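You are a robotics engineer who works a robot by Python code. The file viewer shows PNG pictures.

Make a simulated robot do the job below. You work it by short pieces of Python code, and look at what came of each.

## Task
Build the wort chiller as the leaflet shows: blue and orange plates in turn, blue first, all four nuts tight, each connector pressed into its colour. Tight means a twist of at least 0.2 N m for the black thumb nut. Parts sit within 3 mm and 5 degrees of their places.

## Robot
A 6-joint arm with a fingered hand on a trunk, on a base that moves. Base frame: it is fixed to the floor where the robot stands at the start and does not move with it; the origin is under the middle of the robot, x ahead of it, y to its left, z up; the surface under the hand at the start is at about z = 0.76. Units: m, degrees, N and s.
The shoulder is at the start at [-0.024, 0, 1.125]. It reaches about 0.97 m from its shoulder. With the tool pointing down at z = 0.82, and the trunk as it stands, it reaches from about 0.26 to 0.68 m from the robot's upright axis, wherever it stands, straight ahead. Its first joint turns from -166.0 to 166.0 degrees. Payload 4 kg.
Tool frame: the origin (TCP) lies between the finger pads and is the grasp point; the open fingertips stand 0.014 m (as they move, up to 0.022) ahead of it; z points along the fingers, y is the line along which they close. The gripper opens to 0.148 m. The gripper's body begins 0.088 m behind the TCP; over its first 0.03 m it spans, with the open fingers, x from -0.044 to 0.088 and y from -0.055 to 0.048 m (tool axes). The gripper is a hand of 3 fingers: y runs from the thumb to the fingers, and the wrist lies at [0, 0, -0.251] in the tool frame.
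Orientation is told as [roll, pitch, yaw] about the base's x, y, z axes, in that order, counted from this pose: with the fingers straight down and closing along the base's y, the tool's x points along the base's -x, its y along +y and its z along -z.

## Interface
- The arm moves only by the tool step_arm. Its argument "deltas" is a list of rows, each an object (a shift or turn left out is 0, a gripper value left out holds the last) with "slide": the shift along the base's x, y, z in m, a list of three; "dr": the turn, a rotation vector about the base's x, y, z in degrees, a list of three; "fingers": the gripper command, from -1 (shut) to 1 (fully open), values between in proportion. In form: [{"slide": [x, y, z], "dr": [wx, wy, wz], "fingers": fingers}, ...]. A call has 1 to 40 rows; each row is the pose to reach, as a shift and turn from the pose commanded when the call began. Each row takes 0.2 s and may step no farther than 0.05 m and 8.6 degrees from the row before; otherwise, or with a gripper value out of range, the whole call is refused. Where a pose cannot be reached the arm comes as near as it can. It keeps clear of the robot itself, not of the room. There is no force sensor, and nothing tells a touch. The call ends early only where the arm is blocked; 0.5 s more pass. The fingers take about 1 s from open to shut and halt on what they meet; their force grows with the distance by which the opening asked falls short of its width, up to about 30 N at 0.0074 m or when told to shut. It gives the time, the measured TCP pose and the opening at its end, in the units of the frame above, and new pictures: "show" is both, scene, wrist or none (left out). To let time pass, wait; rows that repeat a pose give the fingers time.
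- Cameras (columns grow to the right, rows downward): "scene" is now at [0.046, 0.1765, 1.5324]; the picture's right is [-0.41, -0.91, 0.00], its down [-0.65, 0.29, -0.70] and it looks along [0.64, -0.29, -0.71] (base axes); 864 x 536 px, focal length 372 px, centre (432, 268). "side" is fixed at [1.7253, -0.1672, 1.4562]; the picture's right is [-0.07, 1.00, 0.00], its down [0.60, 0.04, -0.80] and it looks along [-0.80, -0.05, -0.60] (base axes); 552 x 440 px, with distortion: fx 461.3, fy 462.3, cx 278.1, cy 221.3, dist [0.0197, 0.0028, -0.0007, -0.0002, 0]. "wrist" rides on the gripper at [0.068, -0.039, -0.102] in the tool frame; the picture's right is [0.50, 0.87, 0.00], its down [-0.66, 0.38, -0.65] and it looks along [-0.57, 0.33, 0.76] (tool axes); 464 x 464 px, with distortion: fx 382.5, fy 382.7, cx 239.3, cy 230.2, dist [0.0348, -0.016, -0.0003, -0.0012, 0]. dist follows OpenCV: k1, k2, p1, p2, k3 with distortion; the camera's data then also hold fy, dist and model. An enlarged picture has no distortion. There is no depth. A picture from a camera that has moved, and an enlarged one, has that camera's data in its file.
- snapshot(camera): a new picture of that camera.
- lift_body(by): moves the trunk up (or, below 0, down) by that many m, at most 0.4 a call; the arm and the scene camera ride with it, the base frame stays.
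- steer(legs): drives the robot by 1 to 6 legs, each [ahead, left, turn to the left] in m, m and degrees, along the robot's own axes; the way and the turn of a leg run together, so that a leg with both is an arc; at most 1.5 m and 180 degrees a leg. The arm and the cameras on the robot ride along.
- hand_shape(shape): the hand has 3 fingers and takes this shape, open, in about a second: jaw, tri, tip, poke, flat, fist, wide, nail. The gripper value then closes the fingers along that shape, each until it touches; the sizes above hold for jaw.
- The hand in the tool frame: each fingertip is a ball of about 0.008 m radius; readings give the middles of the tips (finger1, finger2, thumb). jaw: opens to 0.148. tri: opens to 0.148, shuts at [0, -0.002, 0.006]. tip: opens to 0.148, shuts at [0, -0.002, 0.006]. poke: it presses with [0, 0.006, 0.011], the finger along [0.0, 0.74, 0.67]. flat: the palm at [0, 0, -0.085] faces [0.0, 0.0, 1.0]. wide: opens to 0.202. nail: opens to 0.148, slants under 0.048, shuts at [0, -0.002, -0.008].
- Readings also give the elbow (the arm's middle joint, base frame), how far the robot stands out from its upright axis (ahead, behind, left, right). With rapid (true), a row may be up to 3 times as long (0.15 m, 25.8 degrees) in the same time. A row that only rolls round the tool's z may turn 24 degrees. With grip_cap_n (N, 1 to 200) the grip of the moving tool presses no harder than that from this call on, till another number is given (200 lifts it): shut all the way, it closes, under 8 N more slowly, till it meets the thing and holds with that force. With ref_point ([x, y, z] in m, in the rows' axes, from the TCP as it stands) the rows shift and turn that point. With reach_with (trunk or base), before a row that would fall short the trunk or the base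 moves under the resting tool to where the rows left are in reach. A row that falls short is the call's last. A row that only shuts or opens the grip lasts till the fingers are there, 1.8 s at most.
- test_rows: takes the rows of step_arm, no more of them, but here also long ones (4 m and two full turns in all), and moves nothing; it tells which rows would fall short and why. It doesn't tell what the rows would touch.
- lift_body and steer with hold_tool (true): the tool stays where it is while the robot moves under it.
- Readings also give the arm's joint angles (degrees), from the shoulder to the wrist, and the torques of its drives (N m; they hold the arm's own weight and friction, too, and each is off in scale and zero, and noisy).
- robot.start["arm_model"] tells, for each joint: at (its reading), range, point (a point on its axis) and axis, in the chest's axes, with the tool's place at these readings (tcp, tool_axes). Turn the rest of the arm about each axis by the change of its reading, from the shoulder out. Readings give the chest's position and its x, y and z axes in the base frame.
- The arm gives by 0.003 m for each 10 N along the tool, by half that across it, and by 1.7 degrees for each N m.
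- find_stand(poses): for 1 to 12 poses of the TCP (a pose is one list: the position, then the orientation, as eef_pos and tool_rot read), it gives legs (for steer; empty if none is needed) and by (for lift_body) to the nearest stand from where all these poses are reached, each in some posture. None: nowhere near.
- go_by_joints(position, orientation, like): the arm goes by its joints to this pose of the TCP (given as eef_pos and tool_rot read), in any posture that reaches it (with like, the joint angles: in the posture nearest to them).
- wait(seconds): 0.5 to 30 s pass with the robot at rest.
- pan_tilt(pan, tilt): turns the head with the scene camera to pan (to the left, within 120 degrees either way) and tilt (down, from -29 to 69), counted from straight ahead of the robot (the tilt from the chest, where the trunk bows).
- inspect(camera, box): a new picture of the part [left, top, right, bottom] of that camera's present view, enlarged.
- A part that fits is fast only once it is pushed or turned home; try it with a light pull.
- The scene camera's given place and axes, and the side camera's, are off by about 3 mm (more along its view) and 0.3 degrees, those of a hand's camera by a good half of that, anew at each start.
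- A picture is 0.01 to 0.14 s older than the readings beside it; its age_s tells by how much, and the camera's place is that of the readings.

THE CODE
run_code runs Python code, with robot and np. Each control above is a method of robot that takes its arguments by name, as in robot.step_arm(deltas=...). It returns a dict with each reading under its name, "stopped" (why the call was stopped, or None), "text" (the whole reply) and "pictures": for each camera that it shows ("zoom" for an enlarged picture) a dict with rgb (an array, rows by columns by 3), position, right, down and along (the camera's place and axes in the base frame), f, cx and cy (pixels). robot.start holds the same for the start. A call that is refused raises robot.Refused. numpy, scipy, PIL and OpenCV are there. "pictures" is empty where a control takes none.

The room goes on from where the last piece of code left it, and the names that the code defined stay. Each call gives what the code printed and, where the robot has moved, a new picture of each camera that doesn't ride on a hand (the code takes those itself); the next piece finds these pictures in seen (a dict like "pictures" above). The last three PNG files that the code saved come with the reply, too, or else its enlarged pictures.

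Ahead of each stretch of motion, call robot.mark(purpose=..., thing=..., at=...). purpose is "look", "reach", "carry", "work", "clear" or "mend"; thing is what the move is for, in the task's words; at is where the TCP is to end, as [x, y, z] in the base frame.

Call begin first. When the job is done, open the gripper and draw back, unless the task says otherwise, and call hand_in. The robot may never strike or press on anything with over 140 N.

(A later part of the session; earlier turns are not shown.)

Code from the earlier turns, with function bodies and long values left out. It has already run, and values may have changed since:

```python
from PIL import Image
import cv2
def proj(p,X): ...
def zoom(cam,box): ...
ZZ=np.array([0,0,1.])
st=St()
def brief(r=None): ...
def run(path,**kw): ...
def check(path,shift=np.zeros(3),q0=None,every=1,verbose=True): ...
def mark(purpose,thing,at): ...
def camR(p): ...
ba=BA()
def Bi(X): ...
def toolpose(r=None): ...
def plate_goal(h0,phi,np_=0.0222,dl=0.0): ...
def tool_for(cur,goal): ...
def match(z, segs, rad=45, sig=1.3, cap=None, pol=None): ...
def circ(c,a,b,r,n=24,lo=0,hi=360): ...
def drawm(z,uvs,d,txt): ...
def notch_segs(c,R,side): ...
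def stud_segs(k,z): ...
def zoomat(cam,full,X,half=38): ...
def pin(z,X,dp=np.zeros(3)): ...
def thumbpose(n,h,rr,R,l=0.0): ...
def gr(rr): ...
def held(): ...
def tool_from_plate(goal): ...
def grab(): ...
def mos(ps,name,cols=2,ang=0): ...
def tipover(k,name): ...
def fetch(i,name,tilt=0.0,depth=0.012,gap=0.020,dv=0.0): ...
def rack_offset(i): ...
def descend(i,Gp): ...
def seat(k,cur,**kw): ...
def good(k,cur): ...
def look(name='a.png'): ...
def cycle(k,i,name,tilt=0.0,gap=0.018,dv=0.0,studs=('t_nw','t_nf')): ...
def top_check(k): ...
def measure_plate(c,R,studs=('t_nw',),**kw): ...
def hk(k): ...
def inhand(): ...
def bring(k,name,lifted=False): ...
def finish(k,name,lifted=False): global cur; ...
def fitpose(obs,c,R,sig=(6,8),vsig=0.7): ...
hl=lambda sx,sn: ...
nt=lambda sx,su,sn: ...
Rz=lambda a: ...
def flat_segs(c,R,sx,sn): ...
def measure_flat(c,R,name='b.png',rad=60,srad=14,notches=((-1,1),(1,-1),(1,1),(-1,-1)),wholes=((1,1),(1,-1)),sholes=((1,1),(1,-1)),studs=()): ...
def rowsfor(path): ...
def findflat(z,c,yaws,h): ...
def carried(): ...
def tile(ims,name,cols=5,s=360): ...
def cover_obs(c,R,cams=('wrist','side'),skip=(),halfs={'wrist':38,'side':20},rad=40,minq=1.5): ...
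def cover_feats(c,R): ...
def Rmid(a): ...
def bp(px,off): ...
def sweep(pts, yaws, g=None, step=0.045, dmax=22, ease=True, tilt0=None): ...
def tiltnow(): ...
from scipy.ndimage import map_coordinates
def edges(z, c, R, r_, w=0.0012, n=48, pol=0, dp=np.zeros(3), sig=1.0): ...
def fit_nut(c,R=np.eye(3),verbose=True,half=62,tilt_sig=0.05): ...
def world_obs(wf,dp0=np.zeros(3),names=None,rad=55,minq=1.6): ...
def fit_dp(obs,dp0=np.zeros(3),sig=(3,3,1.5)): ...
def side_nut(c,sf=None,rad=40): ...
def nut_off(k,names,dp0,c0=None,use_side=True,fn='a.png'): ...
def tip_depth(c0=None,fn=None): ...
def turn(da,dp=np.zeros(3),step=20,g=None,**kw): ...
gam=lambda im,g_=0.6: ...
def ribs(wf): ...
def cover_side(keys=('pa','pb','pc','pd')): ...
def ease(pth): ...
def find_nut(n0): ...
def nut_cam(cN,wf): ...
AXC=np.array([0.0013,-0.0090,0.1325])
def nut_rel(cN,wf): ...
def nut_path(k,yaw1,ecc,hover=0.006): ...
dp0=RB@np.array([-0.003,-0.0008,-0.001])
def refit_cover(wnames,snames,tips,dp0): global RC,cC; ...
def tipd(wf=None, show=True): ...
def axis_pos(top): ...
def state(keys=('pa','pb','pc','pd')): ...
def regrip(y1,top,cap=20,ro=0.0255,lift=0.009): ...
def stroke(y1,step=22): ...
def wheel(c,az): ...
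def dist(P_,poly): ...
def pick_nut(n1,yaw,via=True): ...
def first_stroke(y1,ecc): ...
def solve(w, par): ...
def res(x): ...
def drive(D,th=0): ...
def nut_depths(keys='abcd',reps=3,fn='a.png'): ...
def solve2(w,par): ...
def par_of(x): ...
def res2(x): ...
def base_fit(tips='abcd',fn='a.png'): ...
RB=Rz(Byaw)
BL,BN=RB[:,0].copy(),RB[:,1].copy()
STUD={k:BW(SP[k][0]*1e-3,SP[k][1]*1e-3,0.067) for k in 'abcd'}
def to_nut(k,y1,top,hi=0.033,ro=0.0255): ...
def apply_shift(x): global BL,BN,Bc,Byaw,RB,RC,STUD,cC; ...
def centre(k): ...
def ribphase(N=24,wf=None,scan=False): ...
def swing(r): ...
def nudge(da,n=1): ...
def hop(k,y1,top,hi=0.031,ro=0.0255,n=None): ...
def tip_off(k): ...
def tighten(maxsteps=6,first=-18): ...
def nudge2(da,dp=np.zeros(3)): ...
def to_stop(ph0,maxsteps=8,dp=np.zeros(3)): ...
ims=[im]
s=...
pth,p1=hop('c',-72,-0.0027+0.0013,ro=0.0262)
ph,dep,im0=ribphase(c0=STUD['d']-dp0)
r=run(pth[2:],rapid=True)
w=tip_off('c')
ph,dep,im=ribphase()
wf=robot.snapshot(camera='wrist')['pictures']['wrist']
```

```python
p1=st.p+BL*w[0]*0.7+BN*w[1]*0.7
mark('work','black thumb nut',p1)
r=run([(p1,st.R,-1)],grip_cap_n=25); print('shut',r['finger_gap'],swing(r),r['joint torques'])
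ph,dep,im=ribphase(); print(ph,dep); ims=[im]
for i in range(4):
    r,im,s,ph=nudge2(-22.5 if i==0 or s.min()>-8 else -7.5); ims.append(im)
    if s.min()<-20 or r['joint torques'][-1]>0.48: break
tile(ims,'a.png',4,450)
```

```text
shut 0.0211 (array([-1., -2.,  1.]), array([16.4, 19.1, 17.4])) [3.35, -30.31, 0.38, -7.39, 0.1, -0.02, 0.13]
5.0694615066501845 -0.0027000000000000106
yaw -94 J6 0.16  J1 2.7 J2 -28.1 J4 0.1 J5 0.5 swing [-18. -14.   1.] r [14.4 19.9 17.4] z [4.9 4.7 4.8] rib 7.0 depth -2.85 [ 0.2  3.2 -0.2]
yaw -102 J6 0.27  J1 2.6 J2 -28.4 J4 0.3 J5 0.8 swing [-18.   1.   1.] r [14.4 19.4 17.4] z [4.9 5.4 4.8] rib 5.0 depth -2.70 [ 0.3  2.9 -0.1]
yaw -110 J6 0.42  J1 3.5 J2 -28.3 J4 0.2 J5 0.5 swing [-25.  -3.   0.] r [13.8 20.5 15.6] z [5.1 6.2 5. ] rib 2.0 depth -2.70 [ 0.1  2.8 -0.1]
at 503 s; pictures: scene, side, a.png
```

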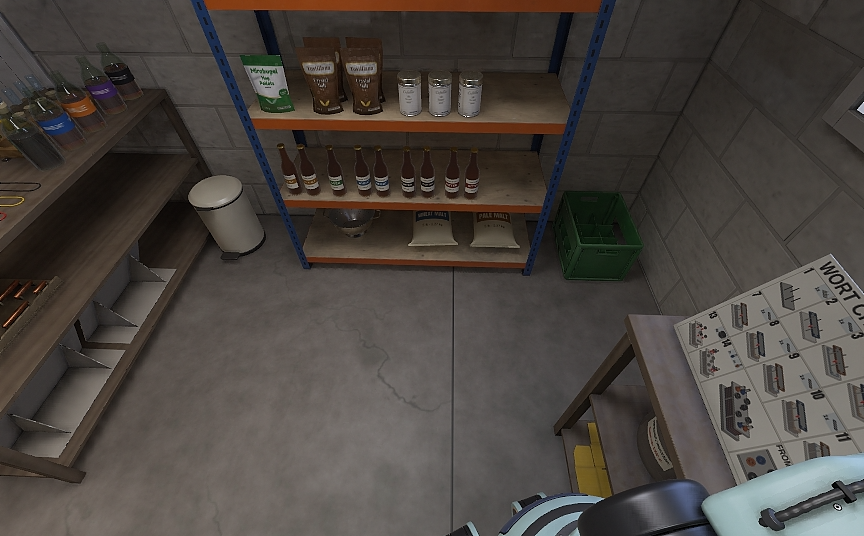

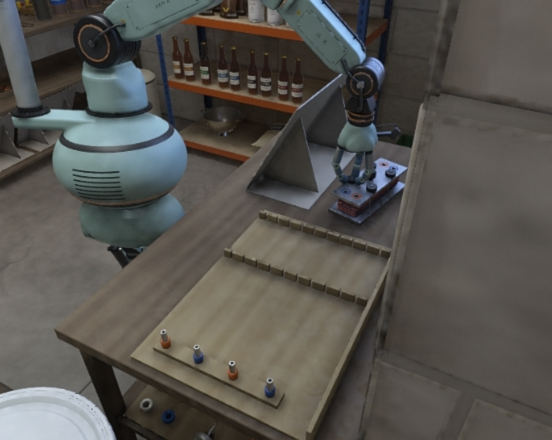

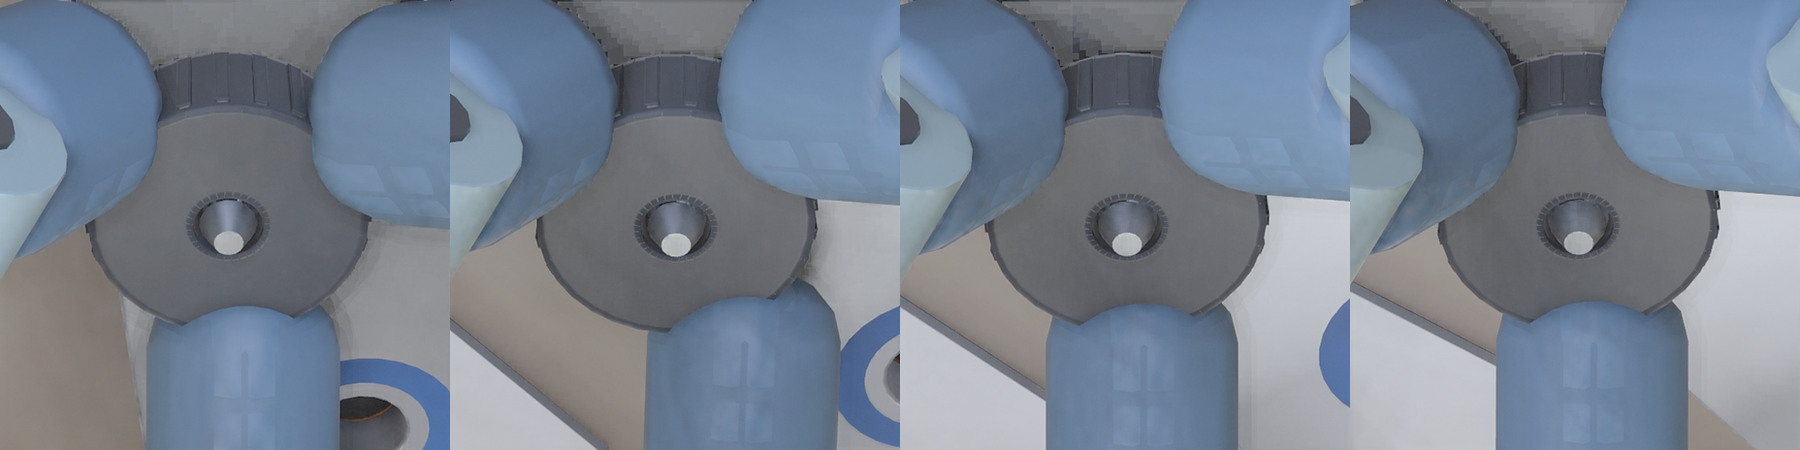

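```python
mark('work','black thumb nut',st.p)
r=run([(st.p+ZZ*0.0005,st.R,gr(0.0275))]); print(swing(r),r['joint torques'],'pos',np.round((Bi(np.array(r['eef_pos']))-Bi(st.stud))*1e3,1),'cmd',np.round((Bi(st.p)-Bi(st.stud))*1e3,1))
w=tip_off('c'); ph,dep,im=ribphase(); print('c free: rib',ph,dep)
cN,RNn,im3,wf=fit_nut(STUD['c']-dp0-ZZ*0.0026); print(np.round(RB.T@(toolpose()[1]@nut_rel(cN,wf))*1e3,2))
tile([gam(wf['rgb']),im,im3],'a.png',3,520); x2=base_fit('abd',fn='b.png')
```

```text
(array([-3., -0., -0.]), array([26.3, 27.4, 28.6])) [2.99, -25.34, 0.71, -5.47, 0.03, -0.16, 0.06] pos [0.6 0.7 2.5] cmd [-0.9  1.9  1.3]
tip rel tool axis [0.97 0.56 0.72] depth -2.70
c free: rib 4.466244188158577 -0.00280000000000001
nut fit: inliers 62 / 67 normal deg [-0.  -0.3]
[ 2.31 -0.61 -4.33]
base shift l,n (mm), yaw [ 0.28  0.29 -0.  ] [ -0.6  -1.5   4.   -1.1  -0.    0.8 -15.8  -7.1   0.1   1.7   0.7   2.1]
at 505 s; pictures: scene, side, a.png, b.png
```

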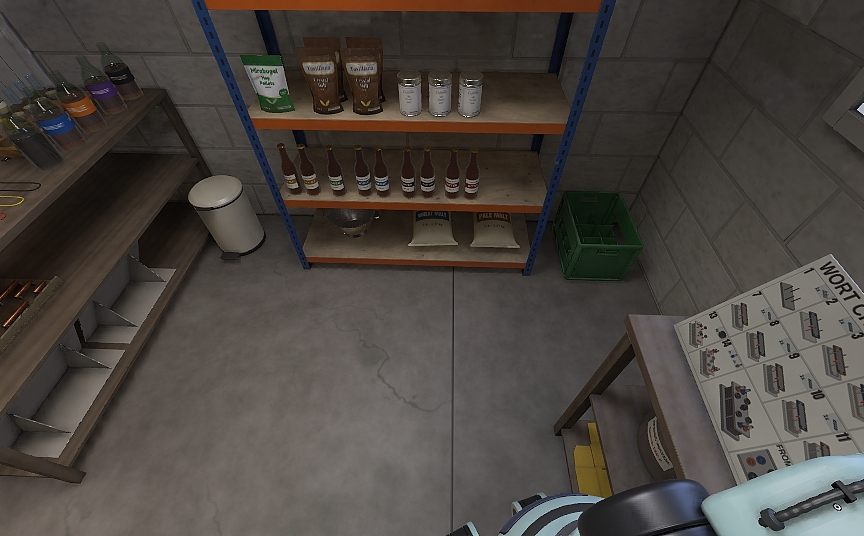

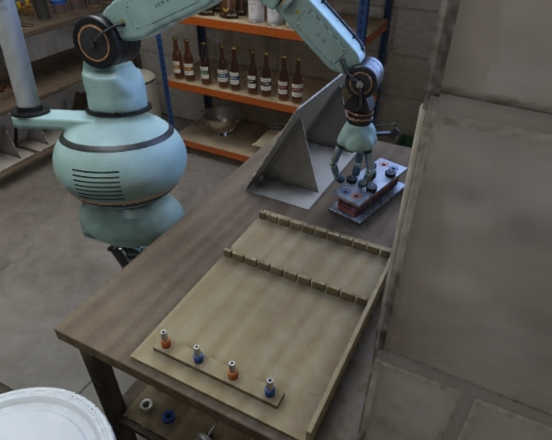

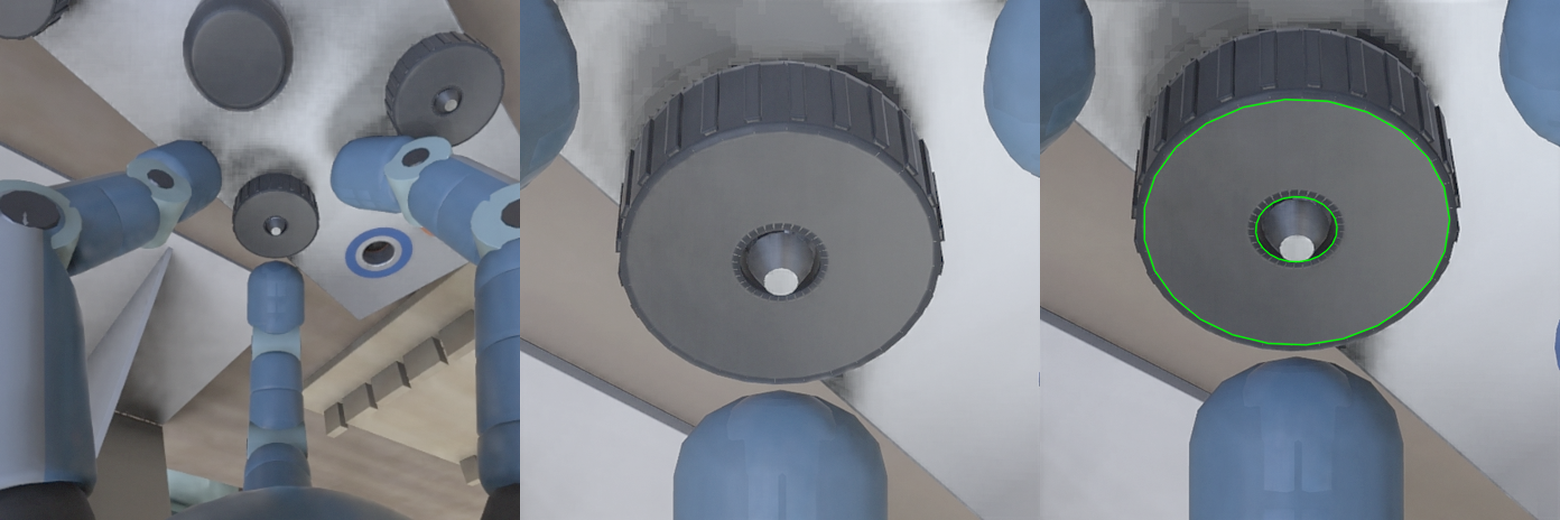

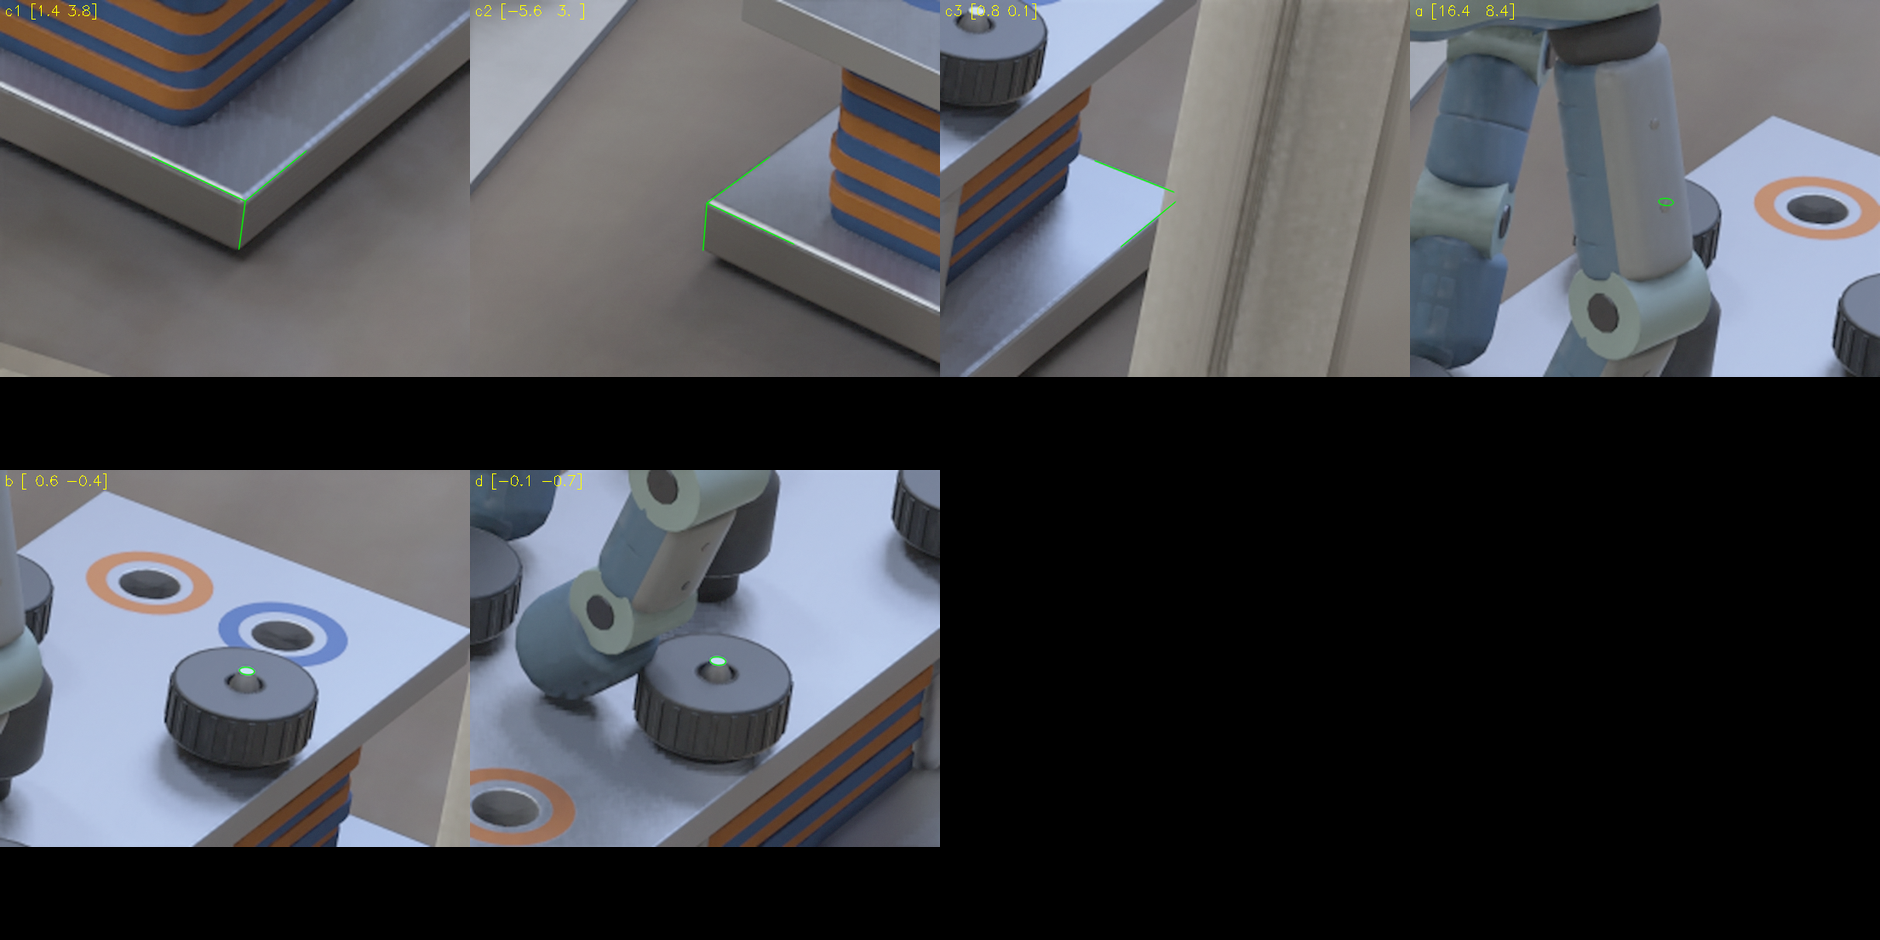

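```python
def tickphase(wf=None,c0=None):
    wf=wf or robot.snapshot(camera='wrist')['pictures']['wrist']
    wq=ba.corr(ba.par,'wrist',None,wf,wf); c=wq['position']+camR(wq)@AXC if c0 is None else c0
    dep,im,ct=tipd2(c,wf,show=False); c=ct+ZZ*(-0.0027)
    z=zoomat('wrist',wf,c,39); I=cv2.GaussianBlur(z['rgb'].astype(np.float32).mean(2),(0,0),0.6); ang=np.arange(0,360,0.75); best=None
    for dz in np.arange(-0.0006,0.0005,0.0001):
        P_=c+ZZ*dz+0.00385*np.c_[np.cos(np.radians(ang)),np.sin(np.radians(ang)),0*ang]; uv=proj(z,P_); p=map_coordinates(I,[uv[:,1],uv[:,0]],order=1)
        g=np.clip(p-gaussian_filter1d(p,6,mode='wrap'),-6,6); F=(g*np.exp(-1j*32*np.radians(ang))).sum()
        if best is None or abs(F)>abs(best): best=F
    return round((-np.degrees(np.angle(best))/32)%11.25,1),round(abs(best))
from scipy.ndimage import gaussian_filter1d
print('ticks free',tickphase())
p1=st.p+BL*0.0012+BN*0.0-ZZ*0.0005
r=run([(p1,st.R,-1)],grip_cap_n=25); print('shut',r['finger_gap'],swing(r),r['joint torques'])
ph,dep,im=ribphase(); print(ph,dep,tickphase()); ims=[im]
for i in range(4):
    r,im,s,ph=nudge2(-22.5 if i==0 or s.min()>-8 else -7.5); ims.append(im); print('    ticks',tickphase())
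    if s.min()<-20 or r['joint torques'][-1]>0.48: break
tile(ims,'a.png',4,450)
```

```text
ticks free (np.float64(8.0), 1016)
shut 0.0233 (array([-1., -2., -1.]), array([19.7, 21.1, 19.3])) [2.55, -25.49, 0.31, -5.73, -0.05, -0.07, 0.11]
4.1094290515584095 -0.002600000000000011 (np.float64(8.1), 940)
yaw -132 J6 0.32  J1 4.0 J2 -27.5 J4 0.0 J5 -1.0 swing [-14. -19.  -1.] r [18.2 16.7 17.1] z [5.7 5.2 5.8] rib 4.0 depth -2.80 [-0.  -0.7  1.7]
    ticks (np.float64(7.8), 1065)
yaw -140 J6 0.19  J1 1.5 J2 -26.8 J4 0.5 J5 0.5 swing [-13. -18.  -2.] r [14.4 19.1 18.6] z [3.8 4.3 5.2] rib 5.7 depth -2.75 [2.4 3.4 0.1]
    ticks (np.float64(7.8), 945)
yaw -147 J6 0.41  J1 -0.3 J2 -26.7 J4 1.2 J5 0.8 swing [-17. -18.  -2.] r [13.6 19.1 17.6] z [3.8 4.3 4.7] rib 2.5 depth -2.90 [3.3 4.2 0.6]
    ticks (np.float64(7.8), 850)
yaw -154 J6 0.49  J1 0.4 J2 -26.6 J4 1.3 J5 0.9 swing [-17. -26.  -2.] r [13.6 19.3 17.6] z [3.8 5.2 4.7] rib 11.6 depth -2.65 [3.3 4.4 0.5]
    ticks (np.float64(7.6), 974)
at 509 s; pictures: scene, side, a.png
```

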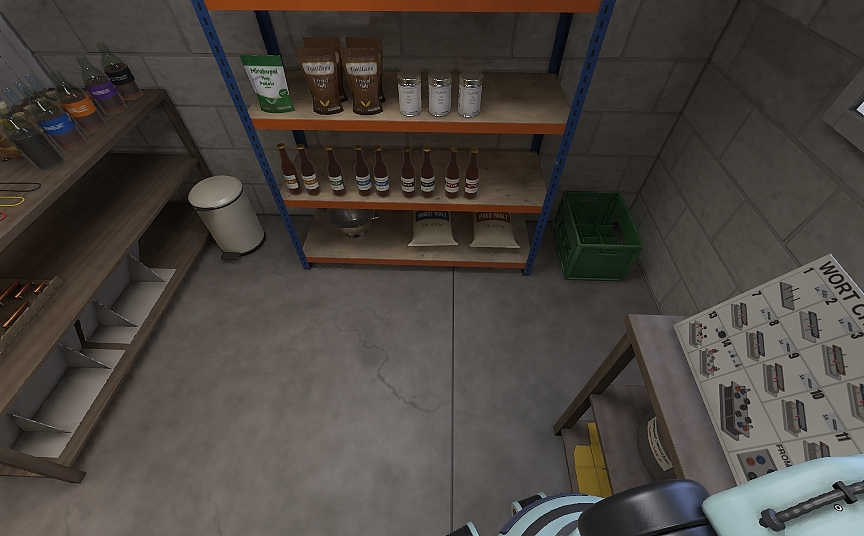

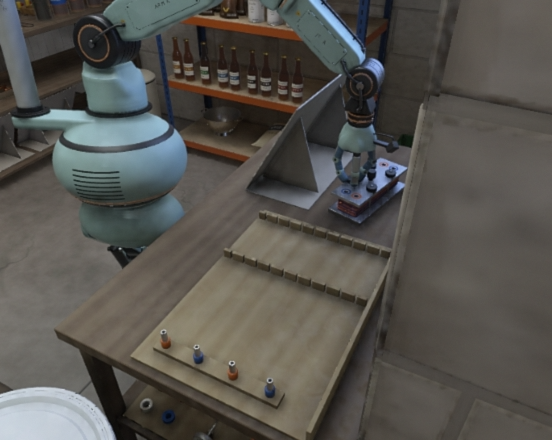

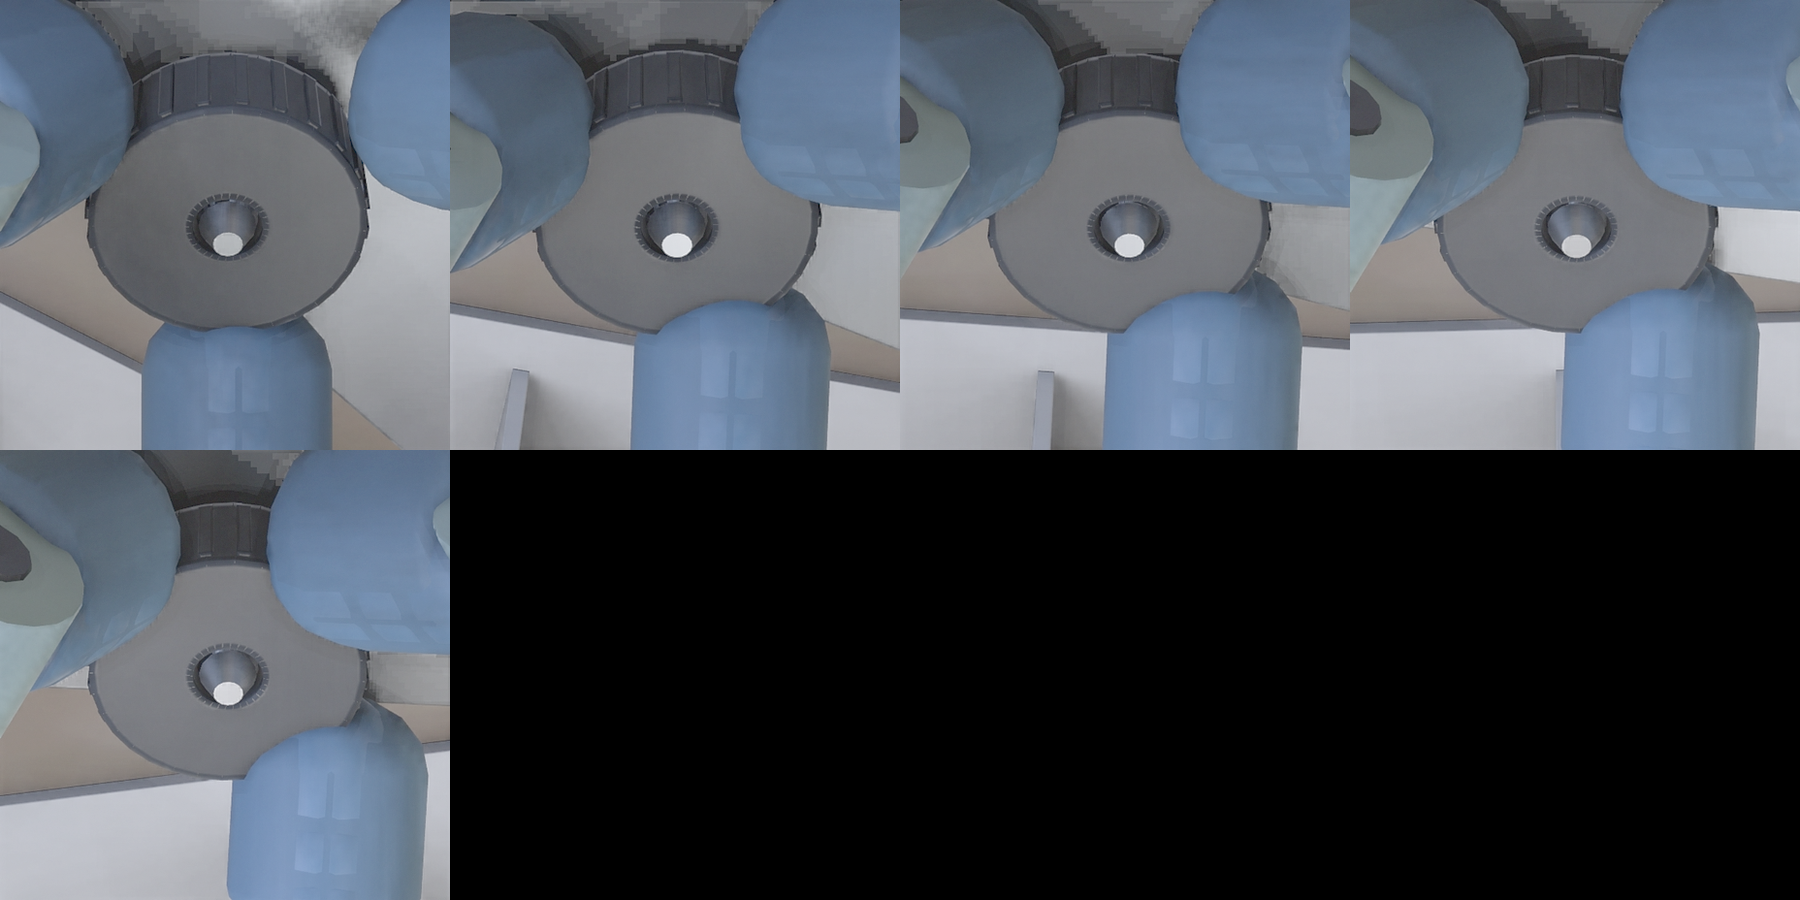

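```python
OFF=np.array([-0.0012,0.0012])
pth,p1=hop('b',-25,-0.0027+0.0013,ro=0.0255,hi=0.033); q=check(pth,every=4)
mark('clear','black thumb nut',pth[1][0])
r=run(pth[:2]); print(r['fingertips'])
print('c lifted: ticks',tickphase(c0=STUD['c']-dp0))
mark('reach','black thumb nut',p1)
r=run(pth[2:],rapid=True); st.yaw=-25; st.stud=STUD['b']; brief(r); print(r['joint torques'],'pos',np.round((Bi(np.array(r['eef_pos']))-Bi(st.stud))*1e3,1))
w=tip_off('b'); ph,dep,im=ribphase(); print('b free: rib',ph,dep,tickphase())
wf=robot.snapshot(camera='wrist')['pictures']['wrist']; tile([gam(wf['rgb']),im],'a.png',3,520); nut_depths('acd',fn='b.png'); x2=base_fit('acd',fn='c.png')
```

```text
0 [0.6809 0.2367 0.843 ] [100.  59.  73.  10.  49. 137.] err 0.0000 forearm 0.070 hand 0.072
4 [0.6615 0.257  0.8742] [99. 60. 66.  9. 56. 96.] err 0.0000 forearm 0.100 hand 0.094
8 [0.6061 0.3148 0.8742] [96. 77. 29.  8. 75. 16.] err 0.0000 forearm 0.086 hand 0.141
11 [0.6061 0.3148 0.842 ] [96. 80. 28.  8. 73. 16.] err 0.0000 forearm 0.062 hand 0.150
[[0.0207, 0.0107, 0.0047], [-0.0205, 0.0157, 0.0069], [-0.0005, -0.0248, 0.0056]]
c lifted: ticks (np.float64(7.9), 1090)
t 512.1 T [0.6075 0.3145 0.8438] rot [0.3, 0.1, -25.1] gap 0.0339 q [95.7, 79.3, 0.0, 29.2, 8.0, 72.1, 16.0] stop None
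[3.12, -29.04, 0.43, -6.68, 0.05, -0.11, 0.06] pos [0.3 1.2 2.6]
tip rel tool axis [ 0.21 -0.36  1.1 ] depth -2.80
b free: rib 0.13441547935969028 -0.00280000000000001 (np.float64(9.5), 627)
nut top vs tip (relative, absolute) {'a': [-2.64, -2.49], 'c': [-2.59, -2.39], 'd': [-2.45, -2.31]}
base shift l,n (mm), yaw [-0.02 -0.07  0.02] [-1.2 -2.9  3.7 -2.  -0.9 -0.3 -0.2  0.7  0.8  1.1 -0.1  0.5]
at 512 s; pictures: scene, side, a.png, b.png, c.png
```

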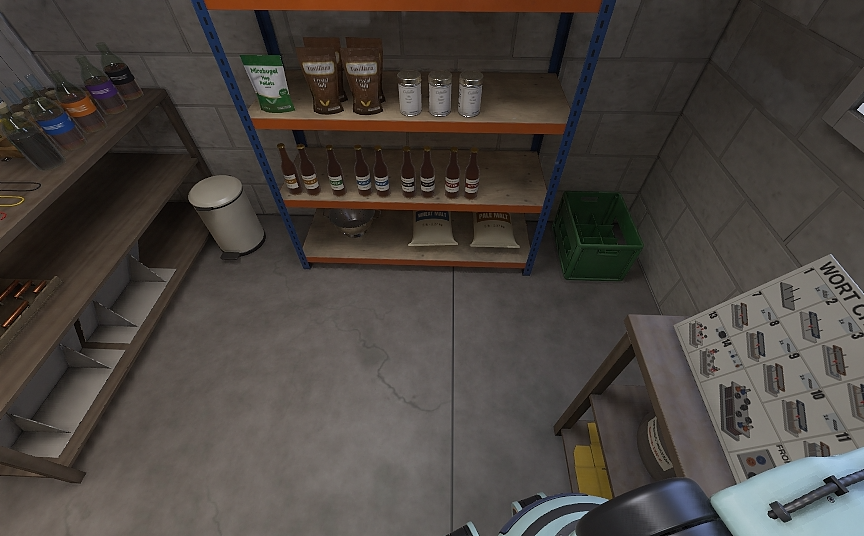

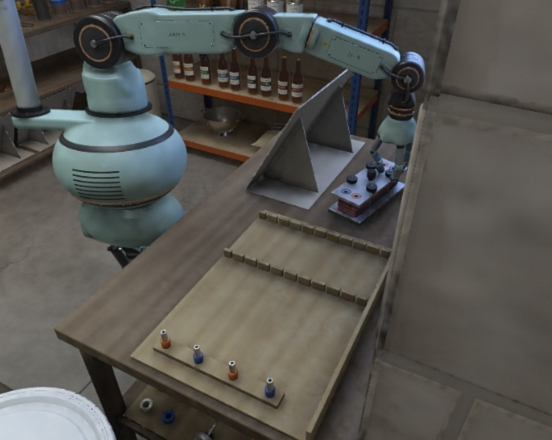

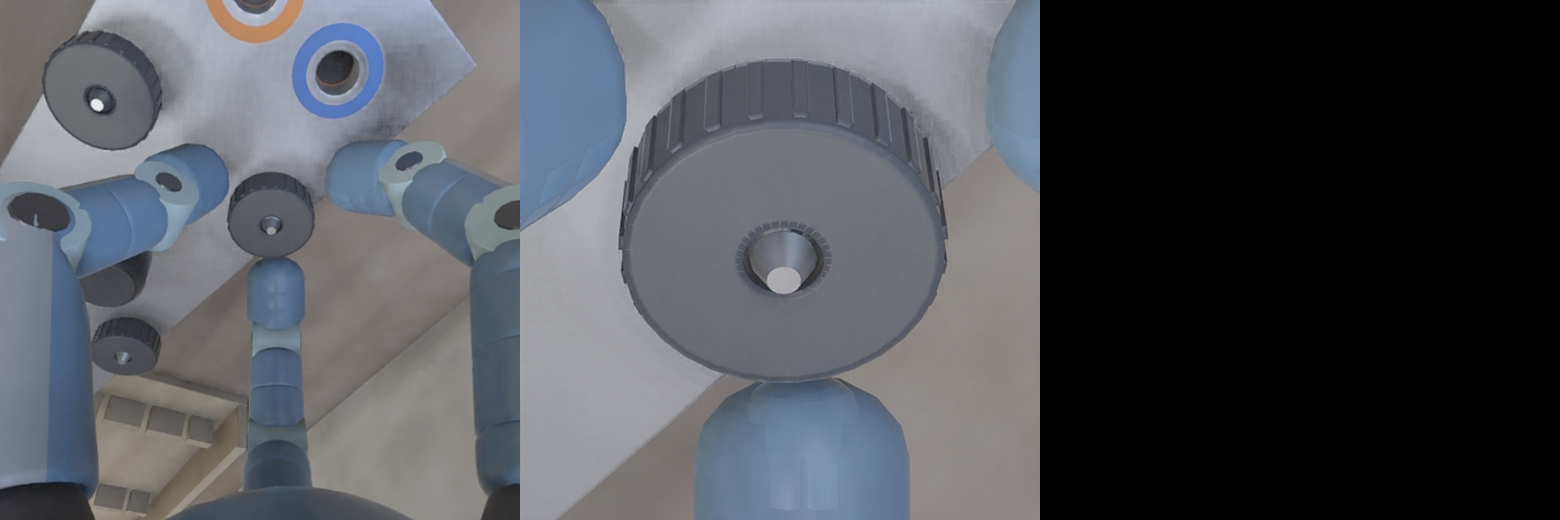

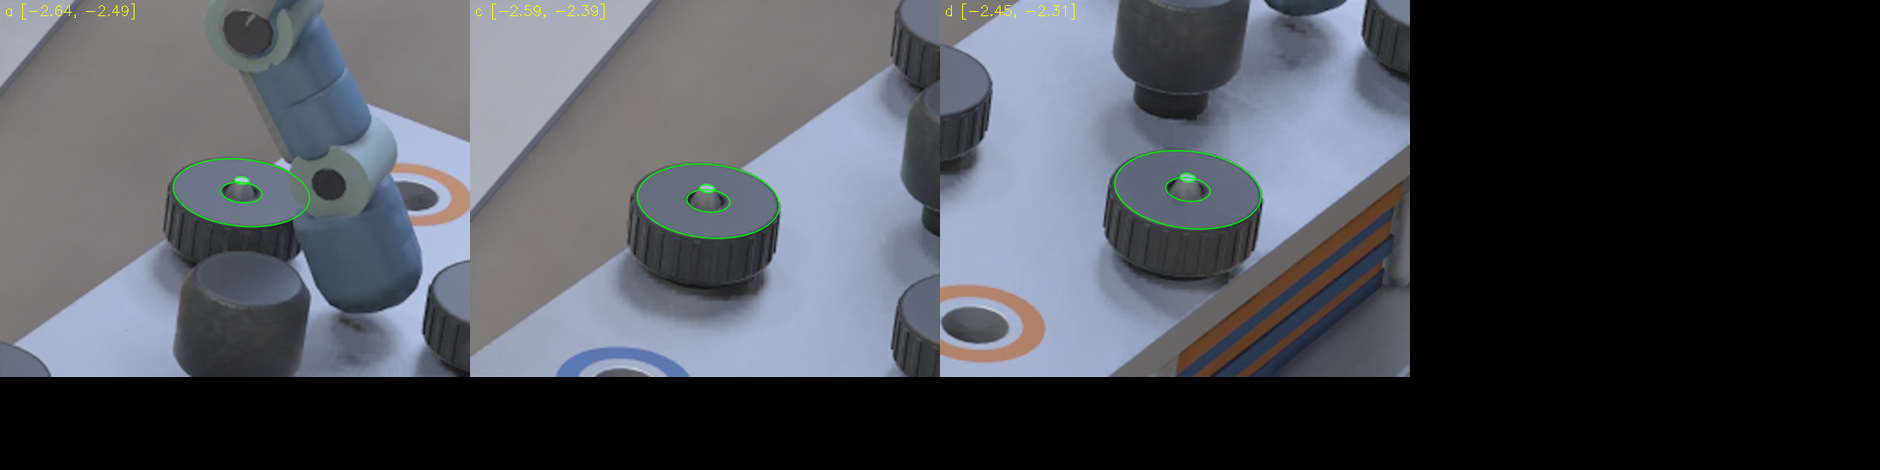

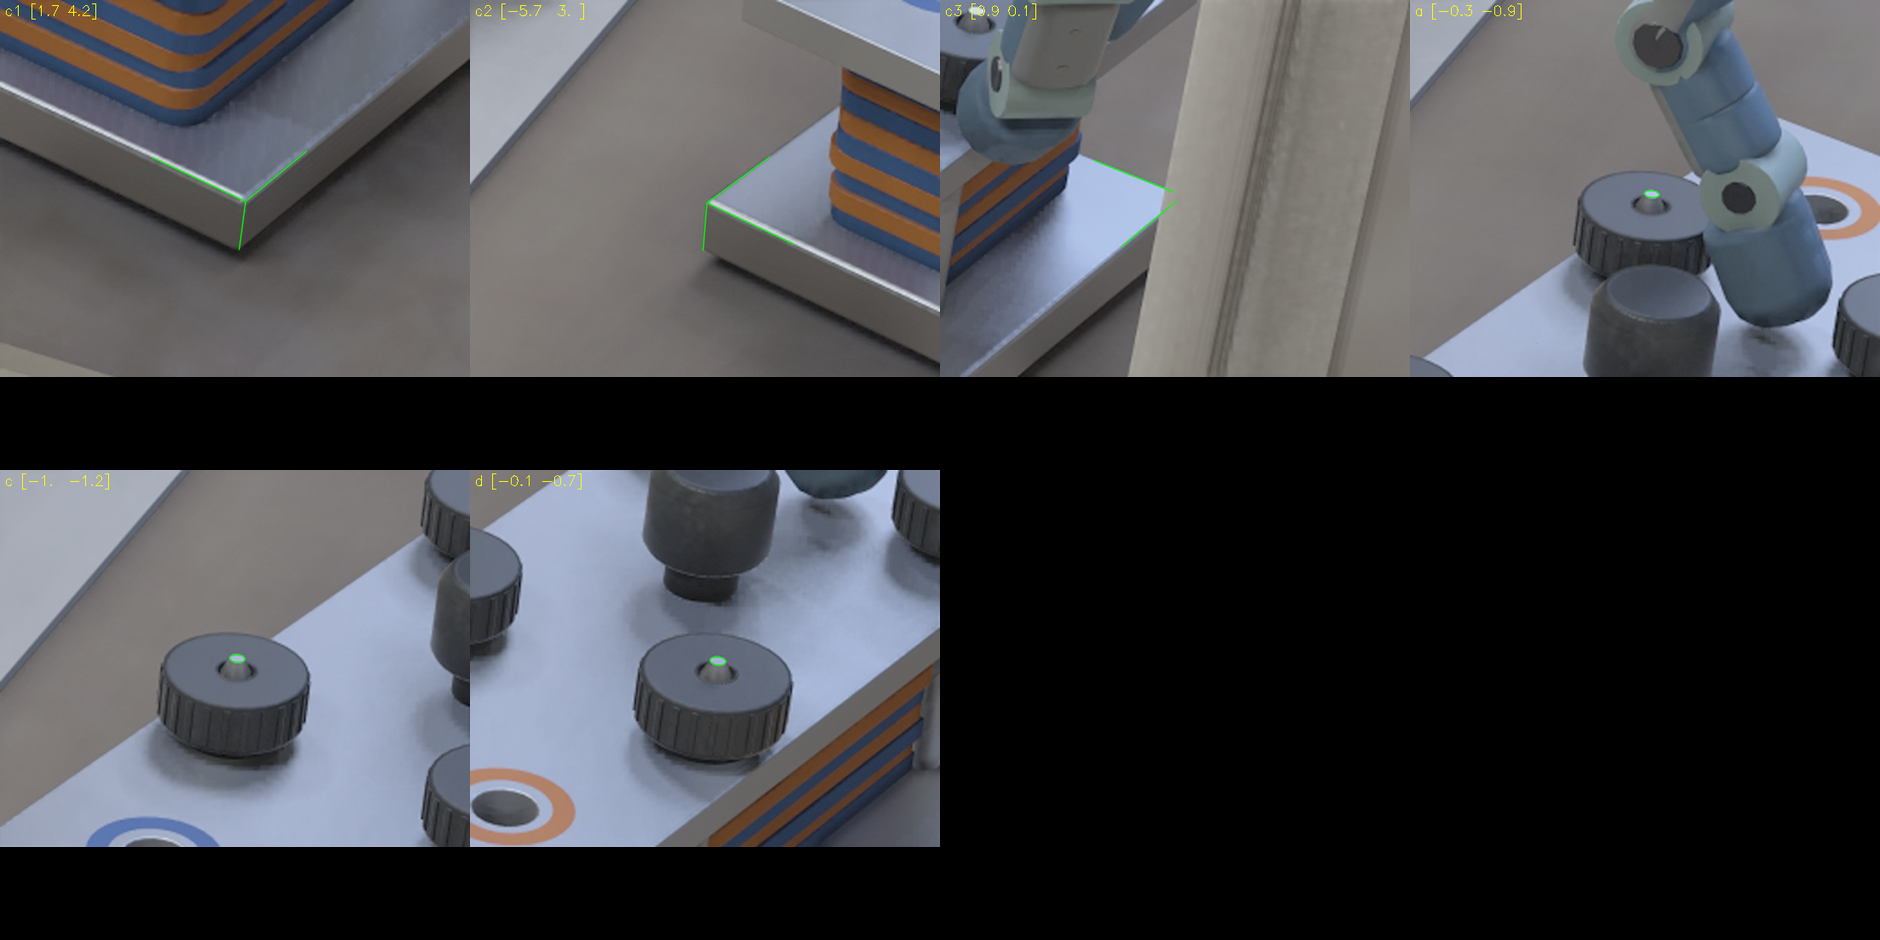

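```python
p1=st.p.copy()
mark('work','black thumb nut',p1)
r=run([(p1,st.R,-1)],grip_cap_n=25); print('shut',r['finger_gap'],swing(r),r['joint torques'])
ph,dep,im=ribphase(); tk=tickphase()[0]; print(ph,dep,tk); ims=[im]; moved=True
for i in range(4):
    r,im,s,ph=nudge2(-17 if moved else -7.5); ims.append(im); t2=tickphase(); print('    ticks',t2)
    moved=abs((t2[0]-tk+5.6)%11.25-5.6)>1.5; tk=t2[0]
    if s.min()<-20 or r['joint torques'][-1]>0.48: break
tile(ims,'a.png',4,450)
```

```text
shut 0.0211 (array([1., 2., 2.]), array([15.8, 18.6, 17.9])) [3.78, -28.9, 0.71, -7.15, -0.2, -0.34, 0.05]
14.778276732648731 -0.0030000000000000087 9.6
yaw -42 J6 0.22  J1 4.1 J2 -31.9 J4 -0.1 J5 -0.7 swing [-12.  -8.   1.] r [16.5 17.4 16.7] z [4.9 5.  4.8] rib 13.5 depth -2.90 [0.5 1.3 2.1]
    ticks (np.float64(9.6), 397)
yaw -50 J6 0.41  J1 4.3 J2 -32.4 J4 -0.1 J5 -0.3 swing [-12. -10.   1.] r [16.5 18.5 16.7] z [4.9 6.1 4.8] rib 7.2 depth -2.85 [0.  1.4 2.2]
    ticks (np.float64(3.6), 459)
yaw -66 J6 0.38  J1 5.3 J2 -30.6 J4 -0.5 J5 0.1 swing [-7. -2.  1.] r [14.3 20.2 16.7] z [5.1 6.3 4.8] rib 2.9 depth -3.05 [-1.9  2.5  1. ]
    ticks (np.float64(5.8), 613)
yaw -84 J6 0.40  J1 4.3 J2 -31.6 J4 -0.1 J5 0.7 swing [ 4. -1.  1.] r [15.4 19.9 16.7] z [4.3 5.7 4.8] rib 13.4 depth -3.00 [-2.2  3.   1.2]
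    ticks (np.float64(8.3), 814)
at 517 s; pictures: scene, side, a.png
```

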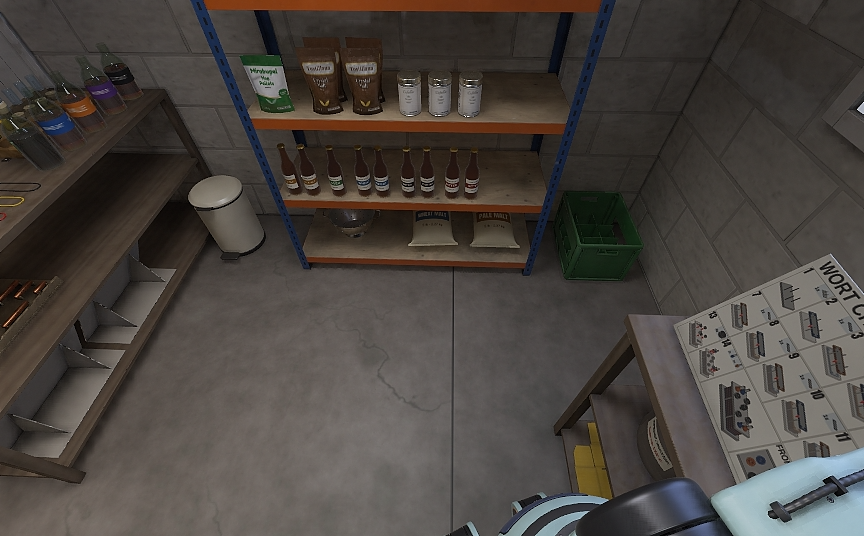

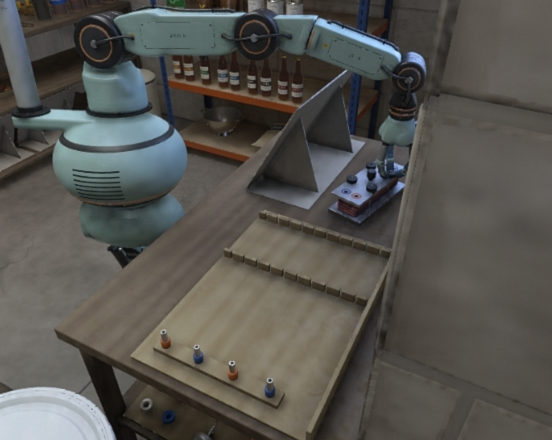

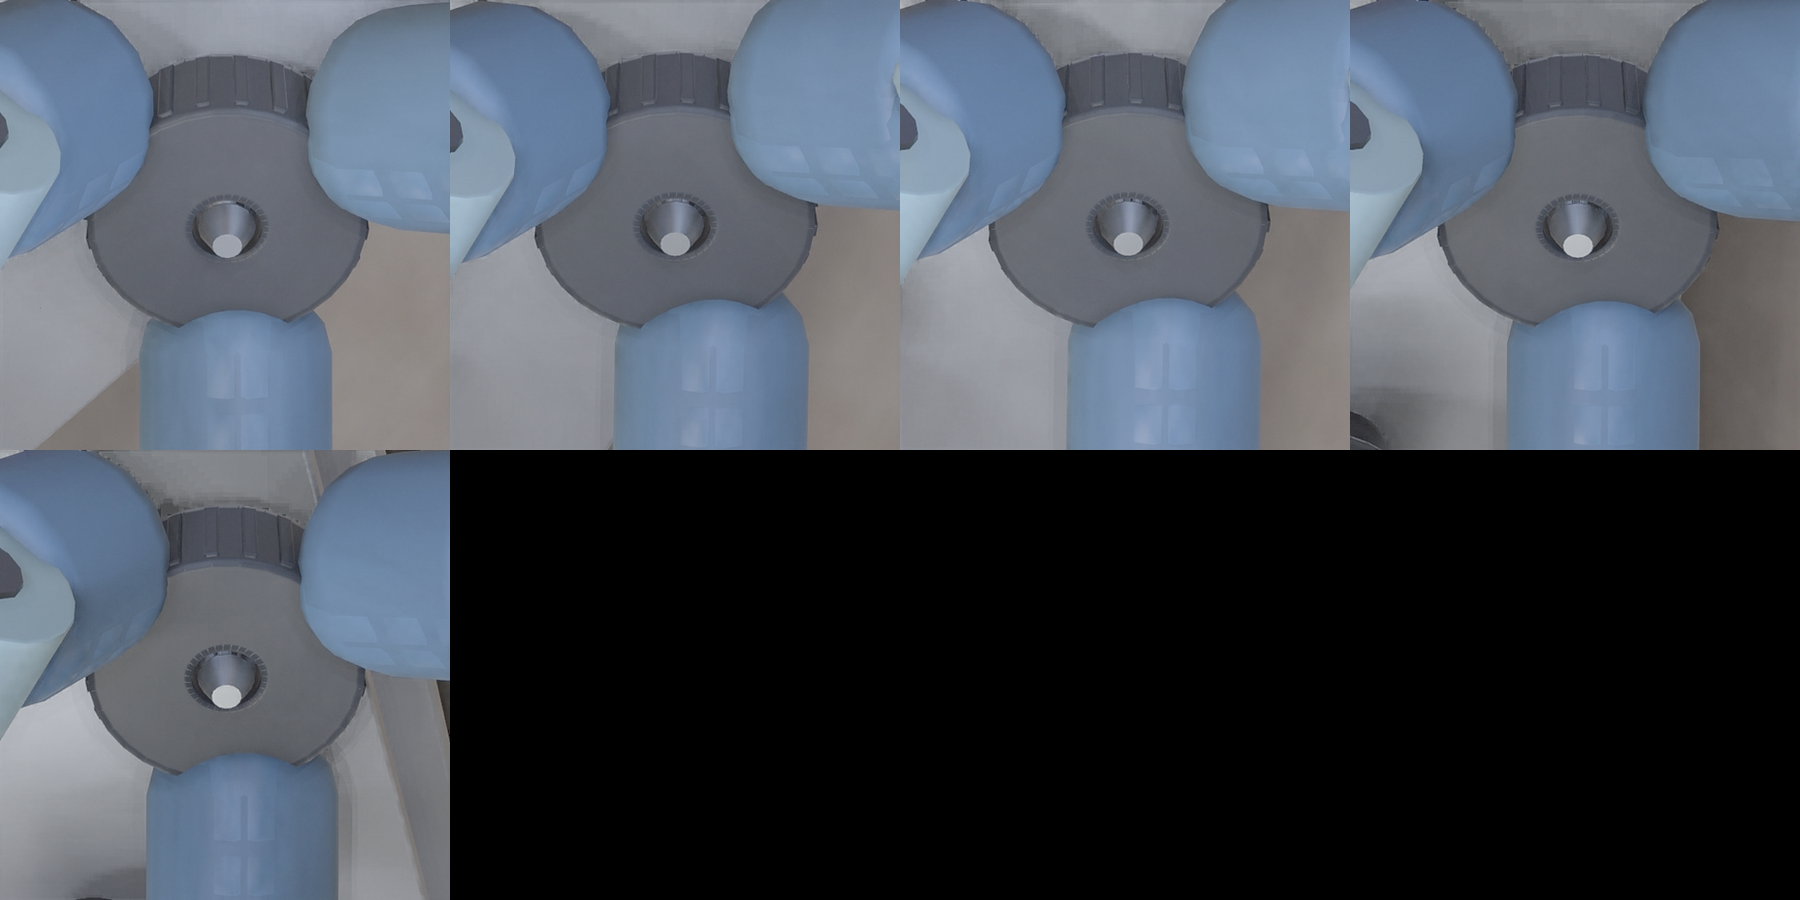

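```python
sc=robot.snapshot(camera='scene')['pictures']['scene']
z1=zoom('scene',[700,365,790,455]); z2=zoom('scene',[675,305,745,385]); z3=zoom('scene',[670,250,864,490])
tile([z1['rgb'],z2['rgb'],z3['rgb']],'a.png',2,950)
nut_depths('abcd',reps=5,fn='b.png'); _=cover_side()
```

```text
nut top vs tip (relative, absolute) {'a': [-2.6, -2.46], 'b': [-2.74, -2.69], 'c': [-2.6, -2.4], 'd': [-2.48, -2.34]}
cover ports, mm up {'pa': (-1.54, 1.3), 'pb': (-0.24, 1.7), 'pc': (0.3, 2.4), 'pd': (0.12, 2.4)}
at 517 s; pictures: a.png, b.png
```

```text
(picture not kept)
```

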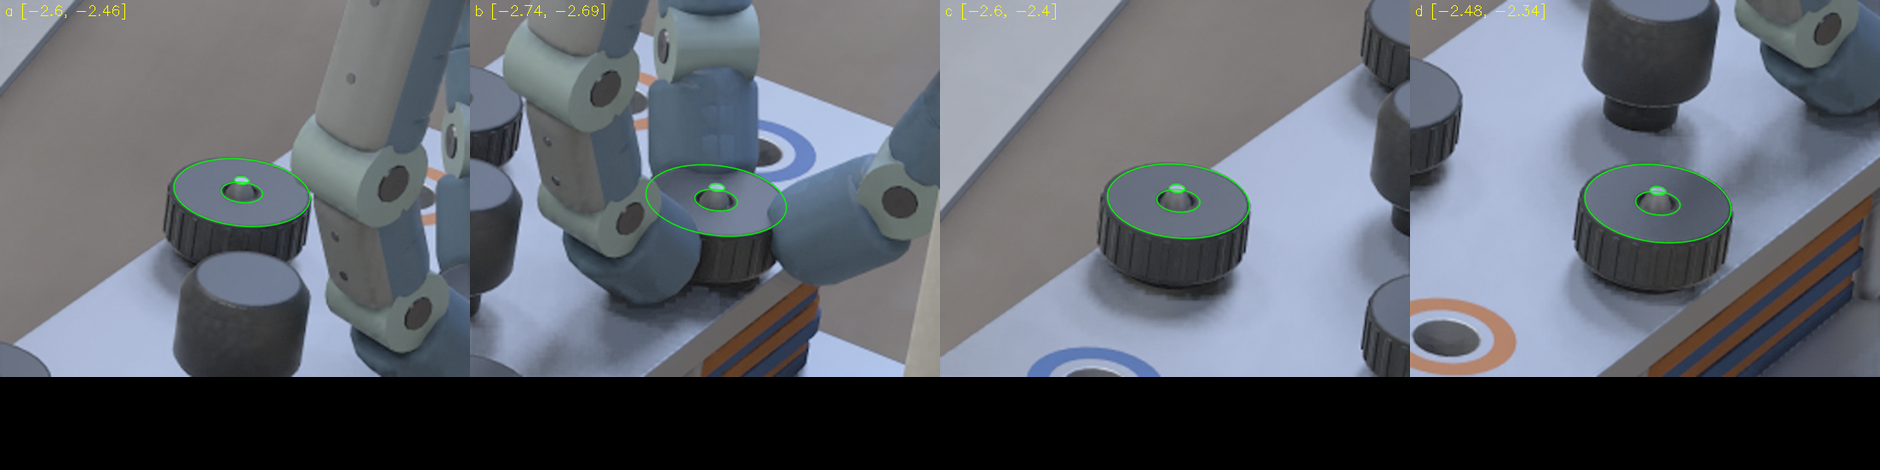

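```python
acc=[]
for i in range(6):
    z=zoom('scene',[700,370,844,459]); acc.append(z['rgb'].astype(float))
A=np.mean(acc,0); print(A.shape)
cr=A[90:450,170:420]; cr=np.clip((cr/cr.max())**0.75*255,0,255).astype(np.uint8)
Image.fromarray(cr).resize((1000,1440),Image.LANCZOS).rotate(90,expand=True).save('a.png')
```

```text
(536, 864, 3)
at 517 s; pictures: a.png
```

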